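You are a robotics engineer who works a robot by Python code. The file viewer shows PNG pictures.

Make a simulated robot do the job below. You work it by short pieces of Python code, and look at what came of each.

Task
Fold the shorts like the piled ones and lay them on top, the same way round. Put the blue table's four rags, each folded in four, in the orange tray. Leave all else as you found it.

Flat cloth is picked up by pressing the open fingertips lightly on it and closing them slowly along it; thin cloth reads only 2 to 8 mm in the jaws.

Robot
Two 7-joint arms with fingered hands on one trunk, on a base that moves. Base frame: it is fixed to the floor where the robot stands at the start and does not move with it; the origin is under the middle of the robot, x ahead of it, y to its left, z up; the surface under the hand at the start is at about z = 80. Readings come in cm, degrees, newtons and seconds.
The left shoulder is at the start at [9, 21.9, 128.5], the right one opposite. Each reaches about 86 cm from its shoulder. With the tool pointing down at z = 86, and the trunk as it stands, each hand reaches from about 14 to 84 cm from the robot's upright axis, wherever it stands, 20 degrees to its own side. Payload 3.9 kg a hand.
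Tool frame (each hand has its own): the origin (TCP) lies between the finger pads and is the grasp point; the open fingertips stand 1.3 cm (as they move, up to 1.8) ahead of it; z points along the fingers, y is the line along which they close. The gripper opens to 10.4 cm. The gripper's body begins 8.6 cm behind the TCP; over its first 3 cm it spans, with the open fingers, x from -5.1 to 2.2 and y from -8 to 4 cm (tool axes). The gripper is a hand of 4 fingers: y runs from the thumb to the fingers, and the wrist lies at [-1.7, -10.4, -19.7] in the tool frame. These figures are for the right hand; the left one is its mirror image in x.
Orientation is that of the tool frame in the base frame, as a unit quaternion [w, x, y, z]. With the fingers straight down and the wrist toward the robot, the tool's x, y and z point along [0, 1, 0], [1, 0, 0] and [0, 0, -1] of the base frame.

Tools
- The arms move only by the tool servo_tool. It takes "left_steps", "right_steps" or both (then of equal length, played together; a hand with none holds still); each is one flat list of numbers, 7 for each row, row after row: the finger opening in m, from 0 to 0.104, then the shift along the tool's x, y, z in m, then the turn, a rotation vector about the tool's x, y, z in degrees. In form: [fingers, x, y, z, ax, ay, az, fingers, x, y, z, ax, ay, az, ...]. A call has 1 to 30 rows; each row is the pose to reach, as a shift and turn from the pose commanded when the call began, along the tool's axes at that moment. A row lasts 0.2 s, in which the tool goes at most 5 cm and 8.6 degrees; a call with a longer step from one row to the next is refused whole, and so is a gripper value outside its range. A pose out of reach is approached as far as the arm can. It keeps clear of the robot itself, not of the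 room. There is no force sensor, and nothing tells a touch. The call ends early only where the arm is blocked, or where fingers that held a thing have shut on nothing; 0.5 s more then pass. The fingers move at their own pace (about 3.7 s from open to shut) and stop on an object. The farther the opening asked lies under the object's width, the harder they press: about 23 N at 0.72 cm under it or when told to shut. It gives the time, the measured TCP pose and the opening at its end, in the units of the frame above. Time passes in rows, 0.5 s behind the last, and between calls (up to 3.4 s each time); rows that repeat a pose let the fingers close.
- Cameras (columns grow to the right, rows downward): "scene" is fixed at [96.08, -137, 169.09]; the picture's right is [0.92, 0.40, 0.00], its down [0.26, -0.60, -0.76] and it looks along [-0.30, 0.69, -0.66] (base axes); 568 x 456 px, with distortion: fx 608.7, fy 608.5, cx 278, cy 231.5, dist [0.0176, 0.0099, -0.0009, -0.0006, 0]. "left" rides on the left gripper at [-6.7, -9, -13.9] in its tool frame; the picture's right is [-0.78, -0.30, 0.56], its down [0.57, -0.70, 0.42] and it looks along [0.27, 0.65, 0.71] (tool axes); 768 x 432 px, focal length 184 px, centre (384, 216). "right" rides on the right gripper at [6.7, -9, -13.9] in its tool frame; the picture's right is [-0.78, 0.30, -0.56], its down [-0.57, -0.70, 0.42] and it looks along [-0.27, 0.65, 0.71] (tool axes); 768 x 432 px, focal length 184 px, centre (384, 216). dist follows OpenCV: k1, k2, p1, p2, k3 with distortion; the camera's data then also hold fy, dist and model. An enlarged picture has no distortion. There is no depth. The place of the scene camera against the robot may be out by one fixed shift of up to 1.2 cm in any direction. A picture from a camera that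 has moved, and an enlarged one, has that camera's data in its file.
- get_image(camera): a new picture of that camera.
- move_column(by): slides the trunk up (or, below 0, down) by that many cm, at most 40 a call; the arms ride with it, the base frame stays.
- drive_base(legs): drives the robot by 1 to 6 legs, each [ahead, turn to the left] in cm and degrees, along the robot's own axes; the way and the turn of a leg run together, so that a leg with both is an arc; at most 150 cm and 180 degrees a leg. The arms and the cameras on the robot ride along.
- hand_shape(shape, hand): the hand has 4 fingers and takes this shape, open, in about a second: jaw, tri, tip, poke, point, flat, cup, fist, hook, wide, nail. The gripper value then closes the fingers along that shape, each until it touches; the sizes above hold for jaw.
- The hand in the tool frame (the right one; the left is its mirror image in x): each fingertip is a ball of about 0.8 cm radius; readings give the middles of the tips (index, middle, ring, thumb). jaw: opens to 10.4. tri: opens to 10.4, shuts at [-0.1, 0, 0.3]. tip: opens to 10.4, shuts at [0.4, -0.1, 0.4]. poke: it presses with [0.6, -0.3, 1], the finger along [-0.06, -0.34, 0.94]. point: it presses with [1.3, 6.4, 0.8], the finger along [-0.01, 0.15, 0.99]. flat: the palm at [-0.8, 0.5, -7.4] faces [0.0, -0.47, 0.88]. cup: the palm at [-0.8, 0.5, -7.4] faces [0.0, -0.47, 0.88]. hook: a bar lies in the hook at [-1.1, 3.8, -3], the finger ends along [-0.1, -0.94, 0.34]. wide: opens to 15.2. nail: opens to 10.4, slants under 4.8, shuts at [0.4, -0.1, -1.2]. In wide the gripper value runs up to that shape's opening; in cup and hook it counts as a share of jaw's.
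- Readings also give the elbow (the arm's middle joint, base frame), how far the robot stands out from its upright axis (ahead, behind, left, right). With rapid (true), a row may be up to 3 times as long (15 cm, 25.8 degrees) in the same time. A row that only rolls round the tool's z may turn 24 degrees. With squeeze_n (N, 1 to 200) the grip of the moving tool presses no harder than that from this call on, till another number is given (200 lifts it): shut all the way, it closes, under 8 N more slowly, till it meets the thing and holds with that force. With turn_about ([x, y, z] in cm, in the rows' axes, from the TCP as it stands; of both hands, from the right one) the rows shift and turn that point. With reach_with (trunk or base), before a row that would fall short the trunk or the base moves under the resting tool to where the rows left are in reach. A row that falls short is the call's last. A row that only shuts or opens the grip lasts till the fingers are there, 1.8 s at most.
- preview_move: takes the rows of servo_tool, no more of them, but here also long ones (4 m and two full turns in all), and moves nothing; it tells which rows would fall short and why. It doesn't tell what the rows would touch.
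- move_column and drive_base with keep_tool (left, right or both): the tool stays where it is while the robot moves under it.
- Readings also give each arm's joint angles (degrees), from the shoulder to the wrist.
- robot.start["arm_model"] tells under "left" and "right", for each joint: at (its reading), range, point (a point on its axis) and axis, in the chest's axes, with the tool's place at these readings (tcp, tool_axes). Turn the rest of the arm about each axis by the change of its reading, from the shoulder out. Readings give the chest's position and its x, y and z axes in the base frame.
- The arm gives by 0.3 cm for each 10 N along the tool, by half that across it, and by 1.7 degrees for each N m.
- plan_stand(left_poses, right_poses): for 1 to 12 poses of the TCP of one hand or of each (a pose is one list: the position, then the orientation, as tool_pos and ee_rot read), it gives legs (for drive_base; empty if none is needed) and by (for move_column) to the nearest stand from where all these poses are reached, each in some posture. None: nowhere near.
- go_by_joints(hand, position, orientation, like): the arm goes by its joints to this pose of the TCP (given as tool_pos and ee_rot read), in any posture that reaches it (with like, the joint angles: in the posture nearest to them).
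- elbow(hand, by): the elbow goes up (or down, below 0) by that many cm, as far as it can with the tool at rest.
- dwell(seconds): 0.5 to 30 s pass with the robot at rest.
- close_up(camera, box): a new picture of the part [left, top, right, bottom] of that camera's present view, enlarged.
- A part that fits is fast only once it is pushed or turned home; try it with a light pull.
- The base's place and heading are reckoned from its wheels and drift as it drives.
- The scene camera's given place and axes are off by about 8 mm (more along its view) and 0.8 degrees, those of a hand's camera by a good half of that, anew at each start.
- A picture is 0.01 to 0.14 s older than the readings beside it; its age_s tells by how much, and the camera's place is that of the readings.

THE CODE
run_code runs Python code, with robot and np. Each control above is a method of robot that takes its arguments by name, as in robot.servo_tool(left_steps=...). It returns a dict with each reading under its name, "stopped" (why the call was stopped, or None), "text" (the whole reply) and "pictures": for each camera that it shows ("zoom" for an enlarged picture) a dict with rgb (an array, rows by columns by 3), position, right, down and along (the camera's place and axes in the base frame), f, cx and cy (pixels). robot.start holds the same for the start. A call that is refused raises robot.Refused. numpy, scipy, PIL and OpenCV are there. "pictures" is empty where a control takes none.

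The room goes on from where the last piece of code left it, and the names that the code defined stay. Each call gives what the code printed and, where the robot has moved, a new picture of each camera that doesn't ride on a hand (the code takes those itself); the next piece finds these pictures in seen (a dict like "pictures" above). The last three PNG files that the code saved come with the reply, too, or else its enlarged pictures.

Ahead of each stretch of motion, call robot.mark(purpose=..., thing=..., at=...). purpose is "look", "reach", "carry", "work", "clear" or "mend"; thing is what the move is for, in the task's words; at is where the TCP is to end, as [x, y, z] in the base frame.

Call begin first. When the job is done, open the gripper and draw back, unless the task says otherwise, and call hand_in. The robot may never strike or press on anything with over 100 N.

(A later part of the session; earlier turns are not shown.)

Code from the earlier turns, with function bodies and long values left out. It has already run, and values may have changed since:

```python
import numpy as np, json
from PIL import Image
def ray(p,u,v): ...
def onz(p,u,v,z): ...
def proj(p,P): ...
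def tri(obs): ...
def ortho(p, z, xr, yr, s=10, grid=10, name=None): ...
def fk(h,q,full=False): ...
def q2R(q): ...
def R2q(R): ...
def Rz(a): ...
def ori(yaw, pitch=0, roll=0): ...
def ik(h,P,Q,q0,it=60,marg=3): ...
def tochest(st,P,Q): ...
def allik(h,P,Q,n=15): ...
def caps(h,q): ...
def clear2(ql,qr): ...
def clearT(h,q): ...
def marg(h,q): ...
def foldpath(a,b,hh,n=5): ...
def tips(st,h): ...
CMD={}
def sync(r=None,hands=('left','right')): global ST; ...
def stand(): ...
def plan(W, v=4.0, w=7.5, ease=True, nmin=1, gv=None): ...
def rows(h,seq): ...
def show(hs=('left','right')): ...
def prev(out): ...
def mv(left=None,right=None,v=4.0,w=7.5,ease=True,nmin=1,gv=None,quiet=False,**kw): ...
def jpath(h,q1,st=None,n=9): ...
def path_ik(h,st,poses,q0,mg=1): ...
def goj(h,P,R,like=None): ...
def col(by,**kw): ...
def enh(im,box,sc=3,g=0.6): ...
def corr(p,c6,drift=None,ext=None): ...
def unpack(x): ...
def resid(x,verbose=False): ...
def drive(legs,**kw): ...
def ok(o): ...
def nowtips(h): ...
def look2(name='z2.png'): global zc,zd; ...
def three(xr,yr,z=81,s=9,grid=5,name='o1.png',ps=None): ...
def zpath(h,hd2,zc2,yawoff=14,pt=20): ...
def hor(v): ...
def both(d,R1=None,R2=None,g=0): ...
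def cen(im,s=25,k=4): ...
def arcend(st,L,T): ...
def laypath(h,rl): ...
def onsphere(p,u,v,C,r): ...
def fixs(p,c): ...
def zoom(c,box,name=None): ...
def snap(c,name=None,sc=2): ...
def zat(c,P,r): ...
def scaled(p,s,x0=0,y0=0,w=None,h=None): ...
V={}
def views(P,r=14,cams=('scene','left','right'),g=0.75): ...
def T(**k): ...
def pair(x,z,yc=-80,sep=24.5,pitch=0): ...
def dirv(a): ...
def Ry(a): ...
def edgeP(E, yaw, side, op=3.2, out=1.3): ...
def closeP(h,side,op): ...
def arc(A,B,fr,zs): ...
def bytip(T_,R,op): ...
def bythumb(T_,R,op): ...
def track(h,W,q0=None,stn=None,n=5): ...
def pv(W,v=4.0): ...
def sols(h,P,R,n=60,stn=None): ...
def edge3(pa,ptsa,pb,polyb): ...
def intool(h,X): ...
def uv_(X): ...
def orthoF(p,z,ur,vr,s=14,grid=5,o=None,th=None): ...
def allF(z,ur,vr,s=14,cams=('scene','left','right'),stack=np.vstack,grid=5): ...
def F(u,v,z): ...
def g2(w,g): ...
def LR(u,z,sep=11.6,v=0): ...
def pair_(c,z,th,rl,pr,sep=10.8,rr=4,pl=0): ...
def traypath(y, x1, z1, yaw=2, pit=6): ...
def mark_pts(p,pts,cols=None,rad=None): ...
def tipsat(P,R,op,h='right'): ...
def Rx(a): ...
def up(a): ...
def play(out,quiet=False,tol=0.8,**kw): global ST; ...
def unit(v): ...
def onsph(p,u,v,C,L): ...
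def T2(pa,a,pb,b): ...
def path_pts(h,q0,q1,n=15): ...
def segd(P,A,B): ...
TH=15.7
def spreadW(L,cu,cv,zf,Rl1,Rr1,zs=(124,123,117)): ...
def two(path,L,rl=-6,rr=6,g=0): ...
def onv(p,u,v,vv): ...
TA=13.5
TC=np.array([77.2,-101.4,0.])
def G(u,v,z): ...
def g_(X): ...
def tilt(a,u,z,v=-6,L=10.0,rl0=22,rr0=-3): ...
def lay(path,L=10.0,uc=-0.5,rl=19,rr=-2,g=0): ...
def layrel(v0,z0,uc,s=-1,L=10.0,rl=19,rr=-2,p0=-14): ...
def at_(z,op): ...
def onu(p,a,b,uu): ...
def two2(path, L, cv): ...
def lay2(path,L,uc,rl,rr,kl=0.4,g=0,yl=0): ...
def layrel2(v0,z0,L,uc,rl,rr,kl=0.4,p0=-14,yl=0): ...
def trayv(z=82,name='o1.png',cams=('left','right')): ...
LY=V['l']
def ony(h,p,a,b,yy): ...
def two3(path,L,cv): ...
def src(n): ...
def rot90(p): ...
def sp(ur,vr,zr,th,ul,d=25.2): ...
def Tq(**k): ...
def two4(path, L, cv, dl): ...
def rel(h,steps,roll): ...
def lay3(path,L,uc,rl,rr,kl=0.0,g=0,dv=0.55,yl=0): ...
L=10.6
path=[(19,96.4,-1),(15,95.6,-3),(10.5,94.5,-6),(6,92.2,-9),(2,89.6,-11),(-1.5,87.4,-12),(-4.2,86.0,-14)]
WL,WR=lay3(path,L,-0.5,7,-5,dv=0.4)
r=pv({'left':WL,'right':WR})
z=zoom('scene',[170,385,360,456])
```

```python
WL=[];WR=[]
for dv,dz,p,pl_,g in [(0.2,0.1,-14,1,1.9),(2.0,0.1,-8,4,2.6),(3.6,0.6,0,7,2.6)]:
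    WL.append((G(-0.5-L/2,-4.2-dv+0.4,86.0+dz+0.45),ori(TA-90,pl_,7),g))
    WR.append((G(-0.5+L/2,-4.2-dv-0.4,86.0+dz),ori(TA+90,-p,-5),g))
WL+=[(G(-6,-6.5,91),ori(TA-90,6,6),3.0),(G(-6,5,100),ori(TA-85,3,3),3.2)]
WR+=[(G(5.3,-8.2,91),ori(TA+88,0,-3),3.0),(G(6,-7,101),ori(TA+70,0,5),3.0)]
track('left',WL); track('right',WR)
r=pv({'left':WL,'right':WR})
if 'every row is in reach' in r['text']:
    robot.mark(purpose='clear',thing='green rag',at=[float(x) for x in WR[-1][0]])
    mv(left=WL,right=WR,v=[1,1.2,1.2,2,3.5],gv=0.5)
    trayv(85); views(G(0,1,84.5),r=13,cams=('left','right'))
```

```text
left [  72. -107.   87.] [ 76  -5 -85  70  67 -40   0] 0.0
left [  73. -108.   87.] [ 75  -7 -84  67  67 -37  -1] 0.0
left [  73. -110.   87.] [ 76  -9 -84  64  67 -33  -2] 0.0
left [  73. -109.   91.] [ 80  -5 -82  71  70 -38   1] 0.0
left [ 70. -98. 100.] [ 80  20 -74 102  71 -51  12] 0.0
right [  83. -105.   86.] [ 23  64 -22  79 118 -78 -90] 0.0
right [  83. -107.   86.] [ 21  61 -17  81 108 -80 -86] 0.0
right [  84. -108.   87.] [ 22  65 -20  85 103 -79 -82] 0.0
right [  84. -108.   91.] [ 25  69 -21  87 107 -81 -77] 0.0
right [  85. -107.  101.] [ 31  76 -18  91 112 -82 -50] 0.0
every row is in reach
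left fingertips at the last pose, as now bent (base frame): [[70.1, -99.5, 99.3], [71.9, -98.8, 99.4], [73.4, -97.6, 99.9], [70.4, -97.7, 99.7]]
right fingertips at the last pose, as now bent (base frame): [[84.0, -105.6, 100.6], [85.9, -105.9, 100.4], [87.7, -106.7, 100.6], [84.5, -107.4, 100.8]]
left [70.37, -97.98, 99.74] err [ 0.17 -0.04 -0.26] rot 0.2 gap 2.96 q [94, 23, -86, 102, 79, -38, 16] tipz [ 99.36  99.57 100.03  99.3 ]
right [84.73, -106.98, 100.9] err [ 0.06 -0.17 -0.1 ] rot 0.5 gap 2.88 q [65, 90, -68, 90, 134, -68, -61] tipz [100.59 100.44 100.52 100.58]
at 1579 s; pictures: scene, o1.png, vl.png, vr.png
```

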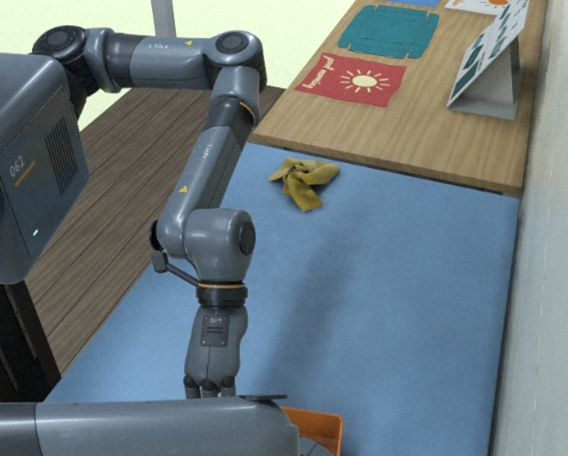

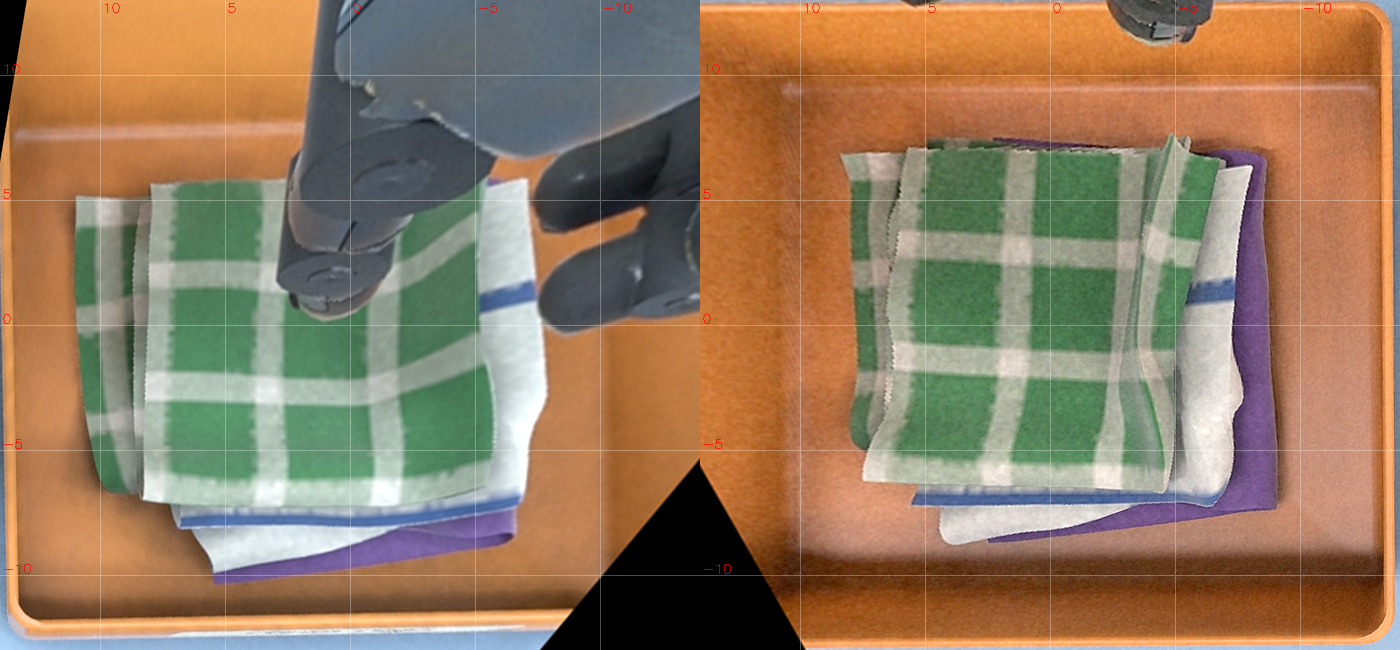

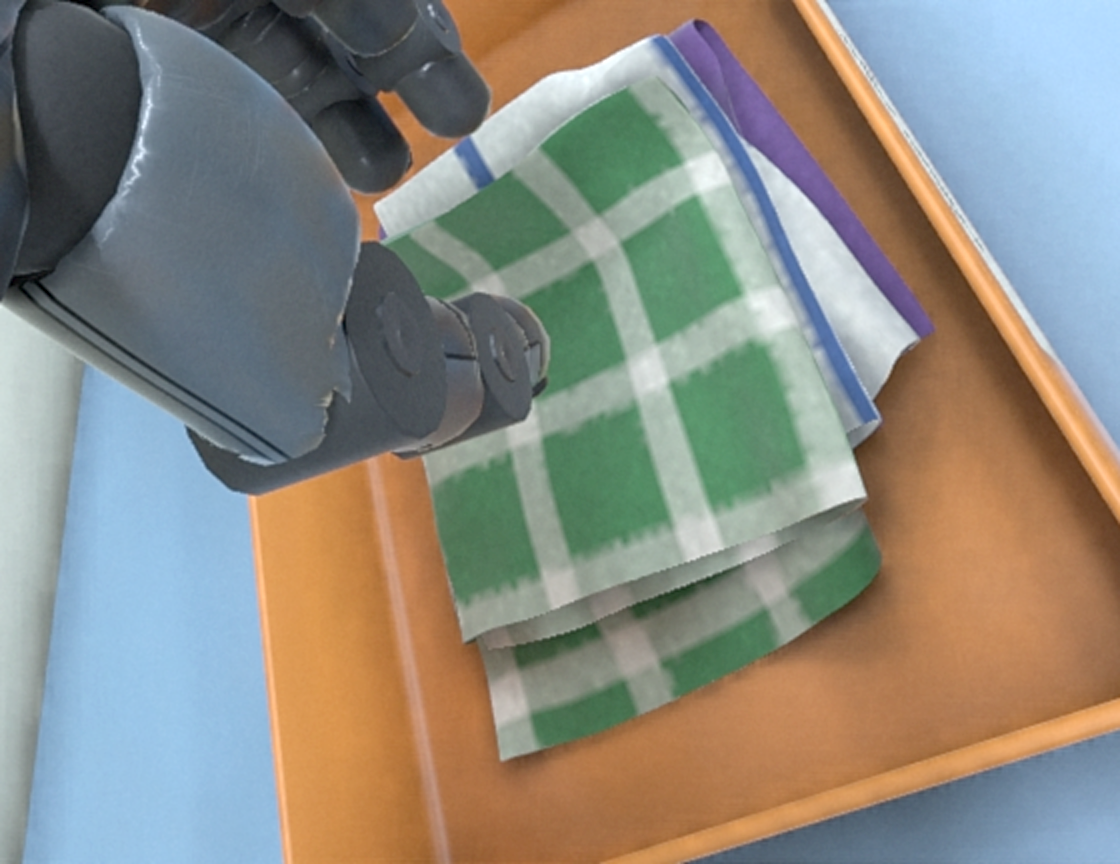

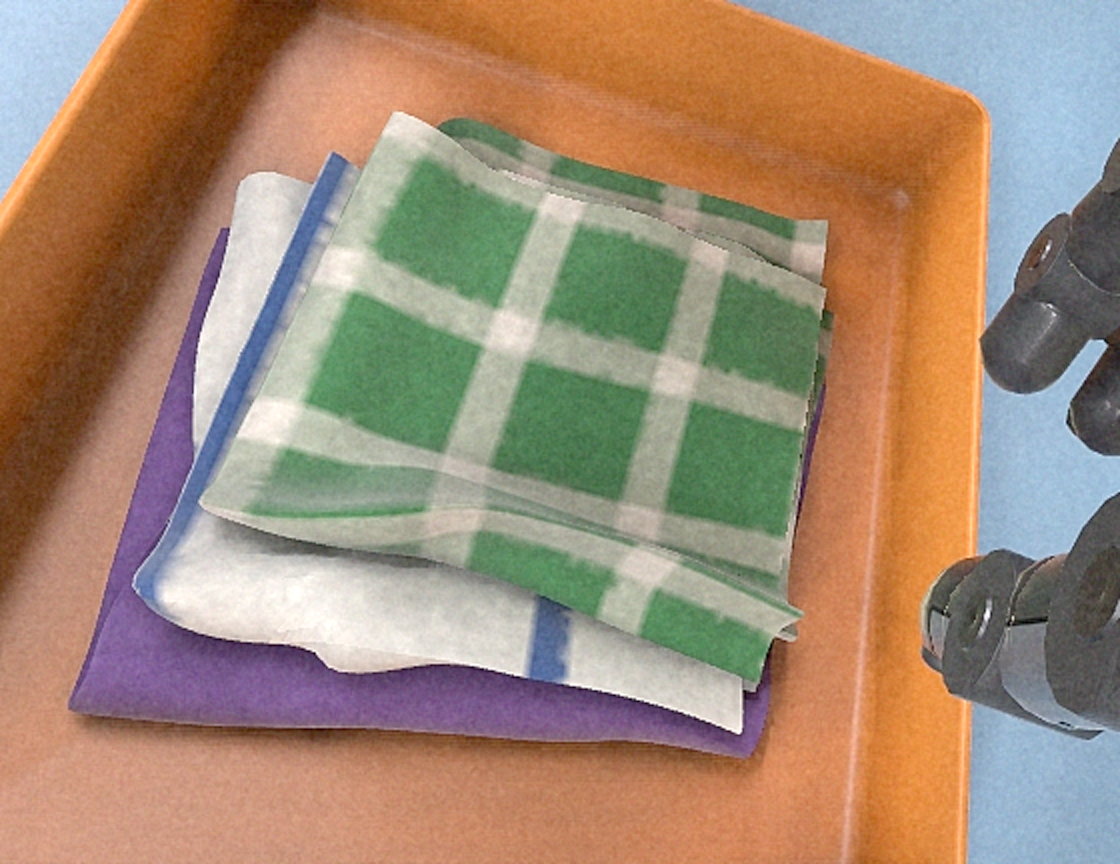

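```python
P={'up far':((463,641),(825,290)),'2nd far':((487,650),(822,292)),'low far':((503,759),(829,221)),'up near':((865,497),(395,112)),'low near':((880,562),(447,122)),
 'fold near':((655,80),(203,503)),'ridge s':((533,152),(450,515)),'ridge s2':((420,228),(645,560)),'c':((648,372),(513,332)),'c2':((595,235),(462,465)),'wh near':((660,37),(137,585)),'wh far':((378,205),(742,733))}
for k,(a,b) in P.items():
    X,e=Tq(l=a,r=b); print(k,g_(X),round(e,2))
```

```text
up far [ 7.8  7.4 82.1] 0.15
2nd far [ 7.8  7.8 81.2] 0.33
low far [ 7.7 10.7 81.6] 0.26
up near [-6.5  8.2 83.9] 0.18
low near [-5.5  9.4 82.2] 0.41
fold near [-6.5 -4.7 85.8] 0.03
ridge s [-1.8 -4.3 86.4] 0.15
ridge s2 [ 3.2 -4.3 86.1] 0.15
c [-1.6  2.5 82.8] 0.15
c2 [-1.8 -2.  83.7] 0.11
wh near [-7.1 -6.5 85.2] 0.03
wh far [ 6.7 -7.9 83.7] 0.11
at 1579 s; pictures: none, as the robot has not moved
```

```python
RLp=ori(TA-90,-6,4); RRp=ori(TA+90,-9,-3)
WL=[bytip(G(-5,-4.2,90),RLp,3.0),bytip(G(-5,-4.6,86.8),RLp,3.0),bytip(G(-5,-4.9,84.1),RLp,3.0)]
WR=[bytip(G(4.9,-4.3,90),RRp,3.0),bytip(G(4.9,-4.4,86.8),RRp,3.0),bytip(G(4.9,-4.7,83.95),RRp,3.0)]
for h,w in (('left',WL[-1]),('right',WR[-1])): print([g_(t).tolist() for t in tipsat(w[0],w[1],3,h)])
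track('left',WL); track('right',WR)
r=pv({'left':WL,'right':WR})
```

```text
[[-5.8, -4.9, 84.0], [-3.9, -4.9, 84.2], [-1.9, -5.0, 84.7], [-5.0, -0.3, 84.7]]
[[4.1, -4.7, 83.9], [6.0, -4.7, 84.0], [8.0, -4.6, 84.5], [4.9, -9.2, 84.7]]
left [  73. -104.   91.] [ 86  -3 -84  70  81 -48  -3] 0.0
left [  73. -105.   87.] [ 81  -6 -83  65  77 -47  -5] 0.0
left [  73. -105.   85.] [ 78 -10 -84  61  76 -46  -8] 0.0
right [  83. -107.   91.] [ 45  82 -53  95 114 -67 -74] 0.0
right [  83. -107.   88.] [ 36  76 -45  92 108 -68 -74] 0.0
right [  84. -107.   85.] [ 32  71 -40  90 103 -69 -76] 0.0
every row is in reach
left fingertips at the last pose, as now bent (base frame): [[72.8, -107.5, 83.7], [74.7, -107.0, 83.9], [76.8, -106.7, 84.4], [72.5, -102.7, 84.4]]
right fingertips at the last pose, as now bent (base frame): [[82.2, -105.3, 83.8], [84.1, -104.7, 83.9], [86.0, -104.2, 84.3], [84.1, -109.4, 84.7]]
at 1579 s; pictures: scene
```

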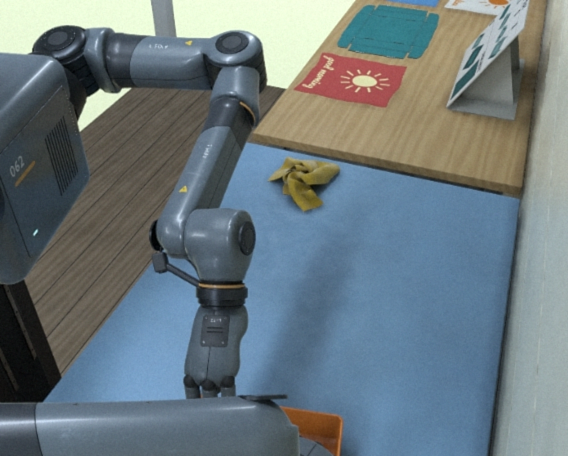

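```python
robot.mark(purpose='work',thing='green rag',at=[float(x) for x in WR[-1][0]])
mv(left=WL,right=WR,v=[3.5,2,1.0])
views(G(0,-4,84),r=9,cams=('left','right'))
```

```text
left [73.11, -105.09, 84.44] err [ 0.18  0.06 -0.28] rot 0.4 gap 2.92 q [85, -10, -93, 60, 87, -39, -6] tipz [83.68 83.92 84.36 84.47]
right [83.58, -107.13, 84.61] err [ 0.02 -0.15 -0.07] rot 0.5 gap 2.88 q [54, 79, -73, 89, 120, -58, -82] tipz [83.85 83.95 84.31 84.66]
at 1582 s; pictures: scene, vl.png, vr.png
```

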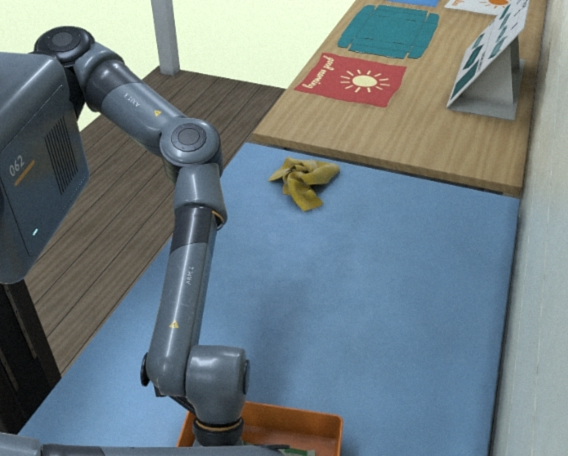

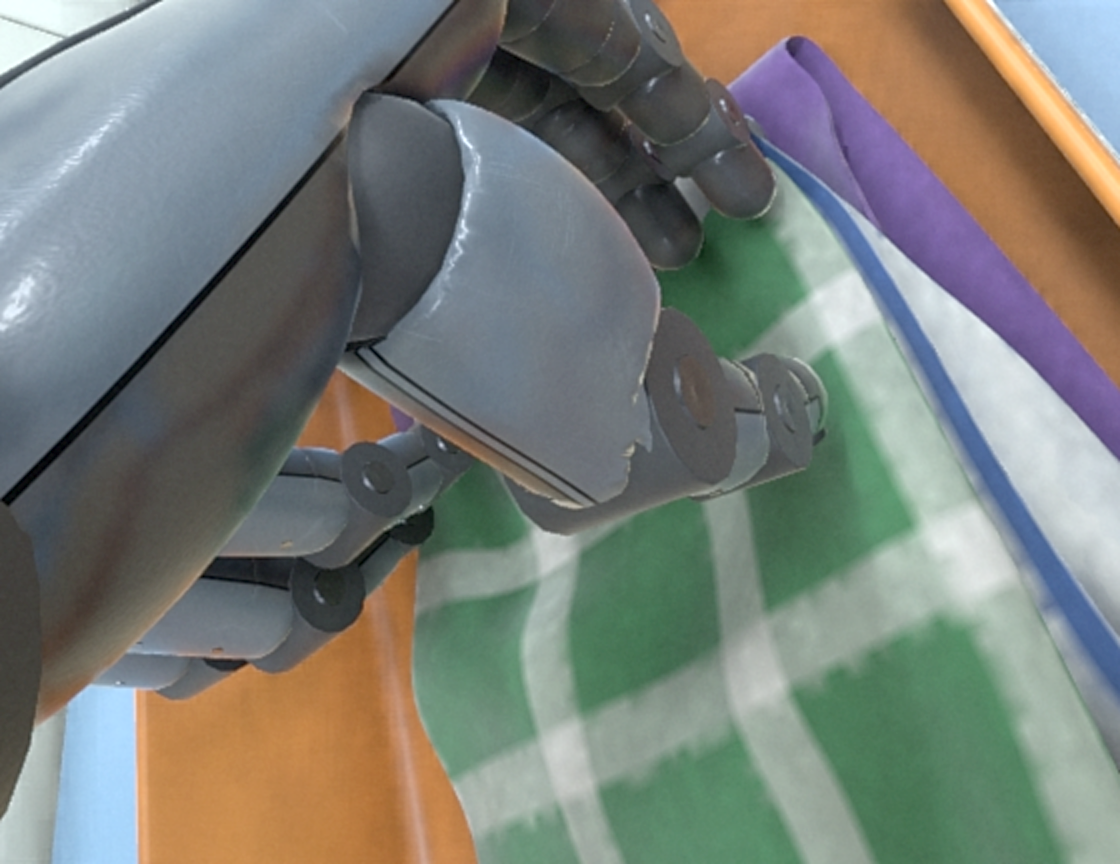

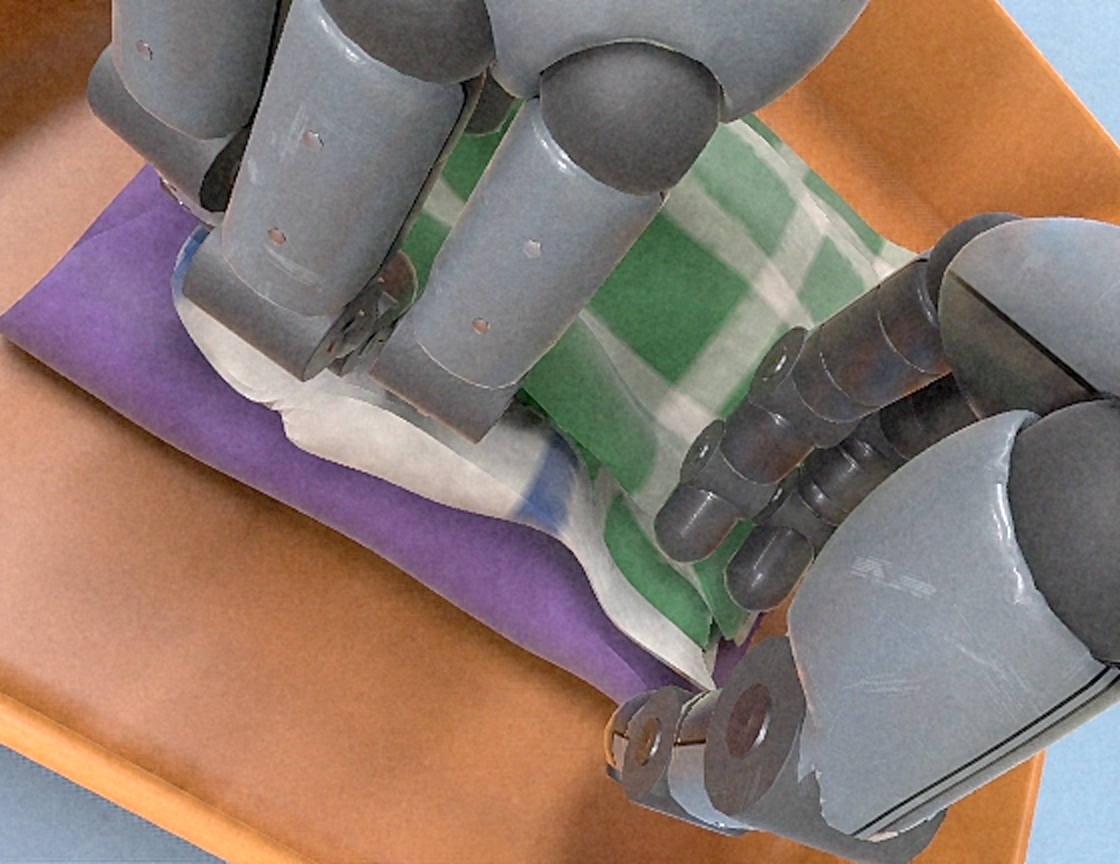

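```python
mv(left=[(CMD['left'][0]-up(0.6),None,None)],right=[(CMD['right'][0]-up(0.65),None,None)],v=0.4)
WL=[(CMD['left'][0]+up(4),RLp,3.0),(G(-6,5,100),ori(TA-85,3,3),3.2)]
WR=[(CMD['right'][0]+up(4),RRp,3.0),(G(6,-7,101),ori(TA+70,0,5),3.0)]
robot.mark(purpose='clear',thing='green rag',at=[float(x) for x in WR[-1][0]])
mv(left=WL,right=WR,v=[2,3.5])
trayv(83.5); views(G(0,1,84.5),r=13,cams=('left','right'))
```

```text
left [73.14, -105.16, 83.87] err [ 0.21 -0.01 -0.25] rot 0.4 gap 2.92 q [85, -10, -93, 59, 87, -39, -7] tipz [83.21 83.35 83.79 83.9 ]
right [83.6, -107.14, 84.03] err [ 0.04 -0.16 -0.  ] rot 0.4 gap 2.92 q [54, 78, -73, 88, 120, -57, -82] tipz [83.27 83.4  83.73 84.08]
left [70.48, -97.95, 99.76] err [ 0.28 -0.01 -0.24] rot 0.1 gap 3.08 q [94, 23, -87, 102, 79, -37, 16] tipz [ 99.4   99.56 100.06  99.27]
right [84.68, -107.03, 100.91] err [ 0.01 -0.22 -0.09] rot 0.5 gap 2.96 q [64, 91, -67, 90, 134, -67, -61] tipz [100.59 100.41 100.55 100.58]
at 1585 s; pictures: scene, o1.png, vl.png, vr.png
```

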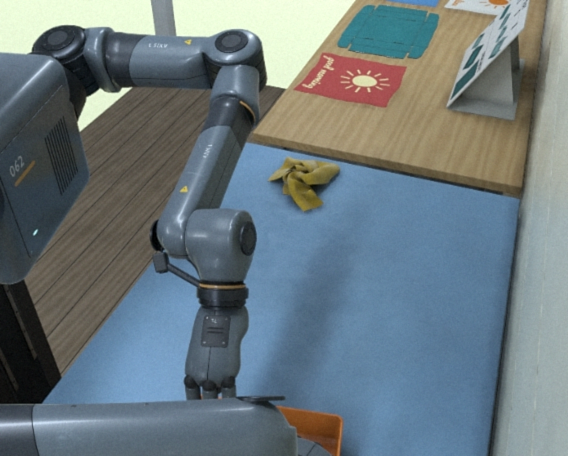

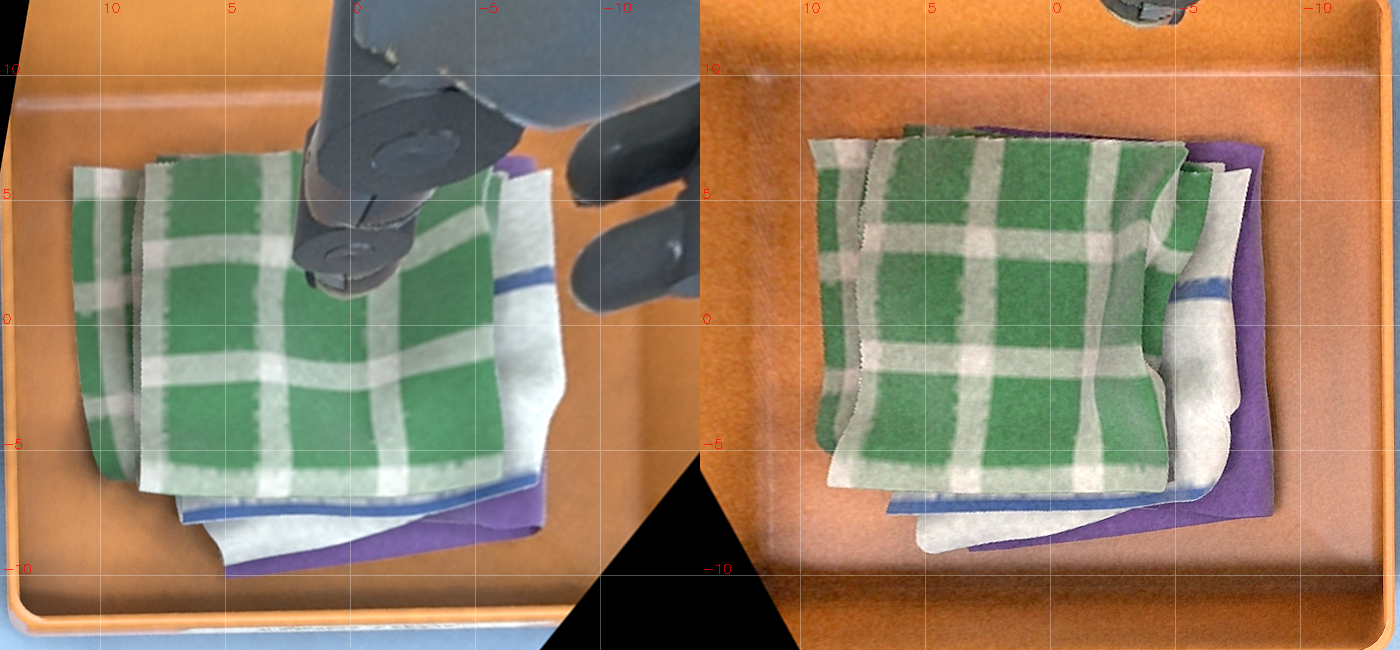

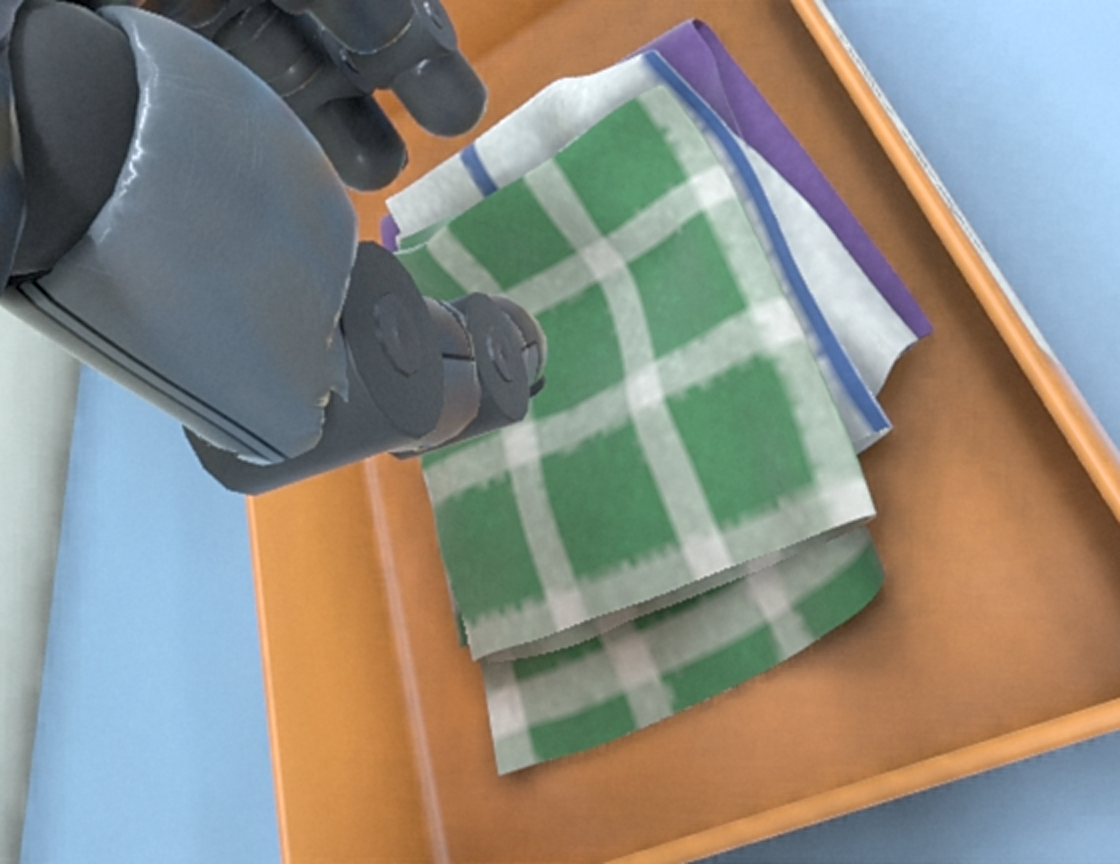

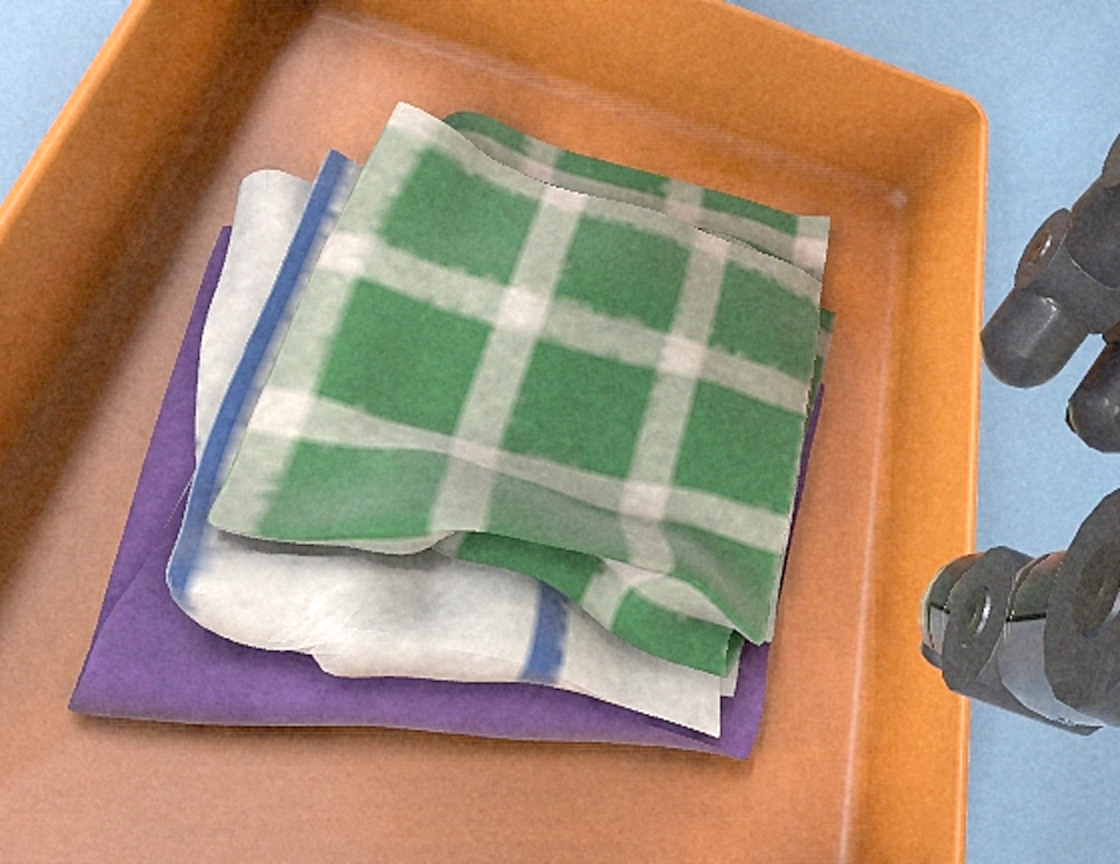

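```python
P={'up far':((472,658),(822,275)),'low far':((499,774),(831,216)),'up near':((876,516),(400,102)),'fold near':((663,85),(210,524)),'ridge s':((535,172),(460,532)),'ridge s2':((437,238),(650,568)),'c':((643,387),(522,308)),'c2':((603,257),(475,455)),'wh near':((652,52),(168,590))}
for k,(a,b) in P.items():
    X,e=Tq(l=a,r=b); print(k,g_(X),round(e,2))
SY=zat('scene',F(47,51,82),12); SY=scaled(SY,2); Image.fromarray((255*(SY['rgb']/200.).clip(0,1)**0.8).astype(np.uint8)).save('vs.png')
Image.fromarray((255*(LY['rgb']/200.).clip(0,1)**0.8).astype(np.uint8)).save('vl.png'); print(uv_(LY['position']),LY['rgb'].shape)
RY=zat('right',F(47,51,82),12); RY=scaled(RY,2); Image.fromarray((255*(RY['rgb']/200.).clip(0,1)**0.8).astype(np.uint8)).save('vr.png')
```

```text
up far [ 7.6  7.9 82.1] 0.21
low far [ 7.8 11.  81.7] 0.21
up near [-6.5  8.6 83.8] 0.17
fold near [-6.4 -5.  84.8] 0.08
ridge s [-1.3 -4.4 85.3] 0.01
ridge s2 [ 3.4 -4.3 84.9] 0.0
c [-1.5  3.1 83.4] 0.11
c2 [-1.6 -1.5 83. ] 0.12
wh near [-6.6 -6.5 84.7] 0.01
[ 48.9  35.7 106.5] (864, 1120, 3)
at 1585 s; pictures: vs.png, vl.png, vr.png
```

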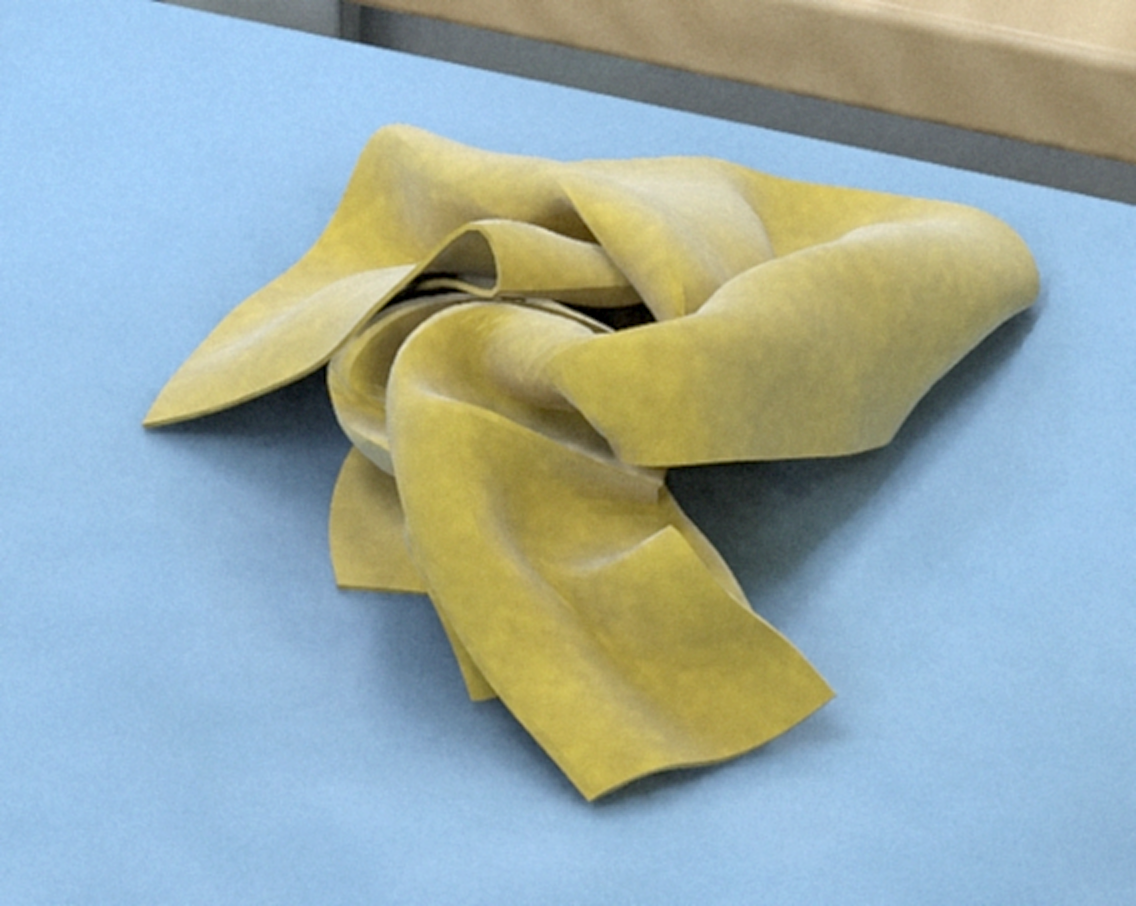

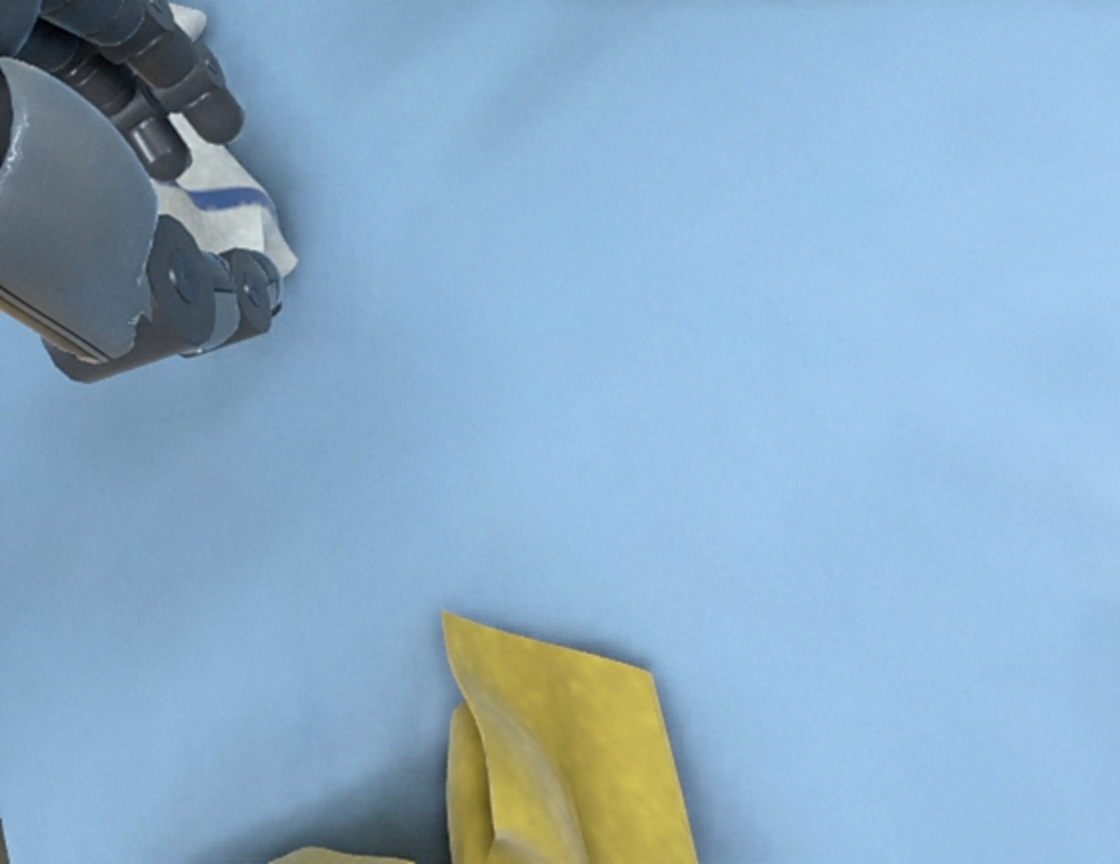

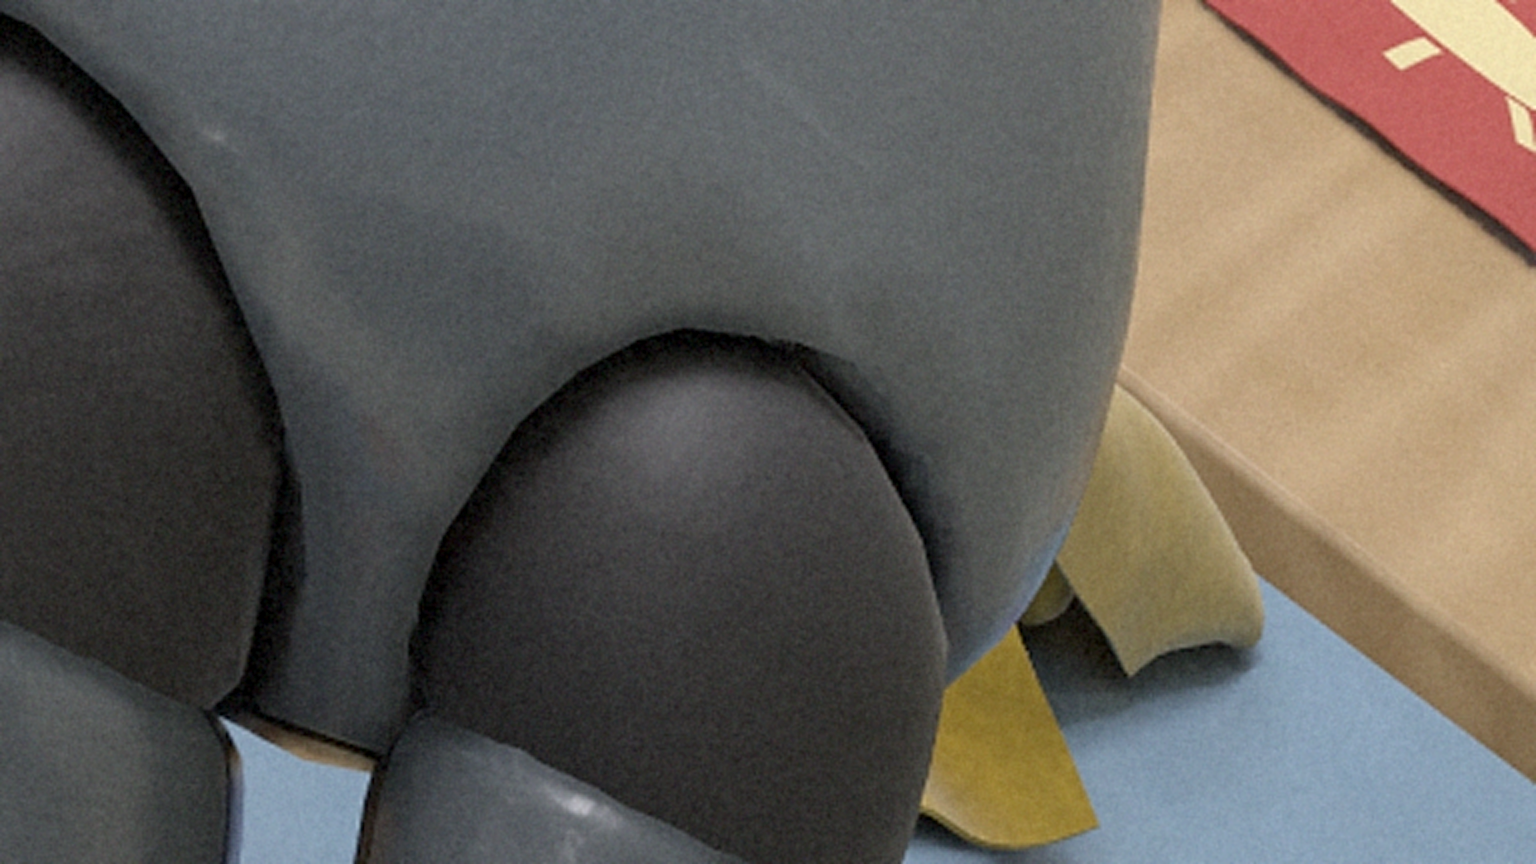

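```python
pl=snap('left'); Image.fromarray(pl['rgb']).save('o1.png')
cand={'A':F(38.5,53,81),'B':F(48.6,42.8,81),'C':F(52,45,82),'D':F(43.5,48,80.3),'E':F(46.5,45.5,80.3),'H':F(53,52,82),'M':F(46,53,84)}
V['s']=SY
for k,px in {'A':(143,425),'B':(590,800),'C':(835,695),'D':(338,587),'E':(472,700),'H':(890,440),'K':(670,527)}.items(): print(k,[uv_(onz(SY,*px,z)).tolist() for z in (80.3,82)])
V['o']=LY; V['r']=RY
print(uv_(T(s=(590,800),o=(652,672))),uv_(T(s=(835,695),o=(443,610))),uv_(T(s=(670,527),o=(497,840))))
Rc=CMD['left'][1]; Pc=CMD['left'][0]
def camat(P,R):
    q=dict(pl); M=R@Rc.T; q['position']=P+M@(pl['position']-Pc)
    for k in ('right','down','along'): q[k]=M@pl[k]
    return q
for P,y in [(F(50,54,97),0),(F(52,50,97),-20),(F(54,48,97),-45),(F(50,42,97),-45),(F(48,56,97),20)]:
    q=camat(P,ori(TH+y,0,0)); print(uv_(P),y,uv_(q['position']),{k:tuple(proj(q,X).round().astype(int).tolist()) for k,X in cand.items()})
```

```text
A [[38.2, 52.9, 80.3], [38.5, 50.5, 82.0]]
B [[48.4, 41.9, 80.3], [48.6, 39.8, 82.0]]
C [[52.8, 45.8, 80.3], [52.9, 43.6, 82.0]]
D [[42.8, 48.0, 80.3], [43.1, 45.7, 82.0]]
E [[45.8, 44.7, 80.3], [46.1, 42.5, 82.0]]
H [[53.2, 54.4, 80.3], [53.3, 52.0, 82.0]]
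K [[49.1, 50.8, 80.3], [49.2, 48.5, 82.0]]
[ 57.6 -33.2  80.9] [0.17 0.17]
[ 61.  -29.3  81.6] [0.23 0.23]
[ 57.1 -28.5  84. ] [0.3 0.3]
[48.3 41.2 80.9] [52.6 44.  81.6] [49.1 45.8 84. ]
[50. 54. 97.] 0 [ 41.1  47.5 111.2] {'A': (497, 369), 'B': (516, 251), 'C': (484, 238), 'D': (507, 307), 'E': (509, 276), 'H': (440, 257), 'M': (455, 302)}
[52. 50. 97.] -20 [ 41.4  46.9 111.2] {'A': (519, 392), 'B': (490, 260), 'C': (459, 255), 'D': (503, 317), 'E': (493, 285), 'H': (426, 285), 'M': (454, 330)}
[54. 48. 97.] -45 [ 43.1  49.7 111.2] {'A': (581, 384), 'B': (485, 258), 'C': (456, 265), 'D': (524, 309), 'E': (499, 281), 'H': (438, 310), 'M': (489, 344)}
[50. 42. 97.] -45 [ 39.1  43.7 111.2] {'A': (521, 425), 'B': (448, 289), 'C': (421, 295), 'D': (479, 344), 'E': (459, 314), 'H': (402, 340), 'M': (441, 382)}
[48. 56. 97.] 20 [ 41.9  46.8 111.2] {'A': (478, 358), 'B': (542, 262), 'C': (511, 239), 'D': (510, 310), 'E': (523, 283), 'H': (458, 244), 'M': (458, 290)}
at 1585 s; pictures: o1.png
```

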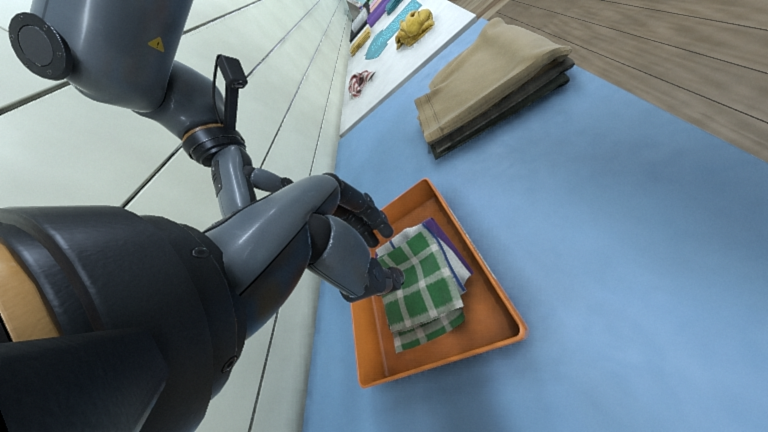

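```python
WL=[(F(47,12,101),ori(TH-52,2,2),3.2),(F(50,47,95),ori(TH-15,0,0),3.2)]
WR=[(F(56,-27,102.5),ori(TH+58,0,22),3.2),(F(58,-15,103),ori(TH+45,0,42),3.2)]
track('left',WL); track('right',WR)
r=pv({'left':WL,'right':WR})
if 'every row is in reach' in r['text']:
    robot.mark(purpose='reach',thing='yellow rag',at=[float(x) for x in WL[-1][0]])
    mv(left=WL,right=WR,v=4.5)
    views(F(46,50,82),r=11)
```

```text
left [ 64. -62. 101.] [ 60  89 -66 141  71 -42  23] 0.0
left [ 58. -27.  95.] [ 37 112 -62 115 103 -23  -2] 0.0
right [ 83. -97. 102.] [ 52  75 -43  89 124 -75 -30] 0.0
right [ 82. -85. 103.] [ 46  56 -31  87 115 -75  -3] 0.0
every row is in reach
left fingertips at the last pose, as now bent (base frame): [[60.1, -28.0, 94.6], [60.2, -26.0, 94.6], [60.1, -23.9, 95.0], [55.3, -27.2, 94.7]]
right fingertips at the last pose, as now bent (base frame): [[82.3, -82.3, 103.2], [83.6, -83.0, 101.9], [85.0, -83.9, 100.8], [80.7, -86.7, 102.7]]
left [57.74, -27.12, 94.99] err [ 0.12  0.   -0.01] rot 0.2 gap 3.12 q [70, 112, -96, 116, 98, -24, -1] tipz [94.56 94.61 95.01 94.63]
right [81.98, -84.86, 102.87] err [-0.12 -0.21 -0.13] rot 0.5 gap 3.08 q [71, 69, -69, 84, 143, -61, -16] tipz [103.15 101.84 100.66 102.71]
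at 1589 s; pictures: scene, vs.png, vl.png, vr.png
```

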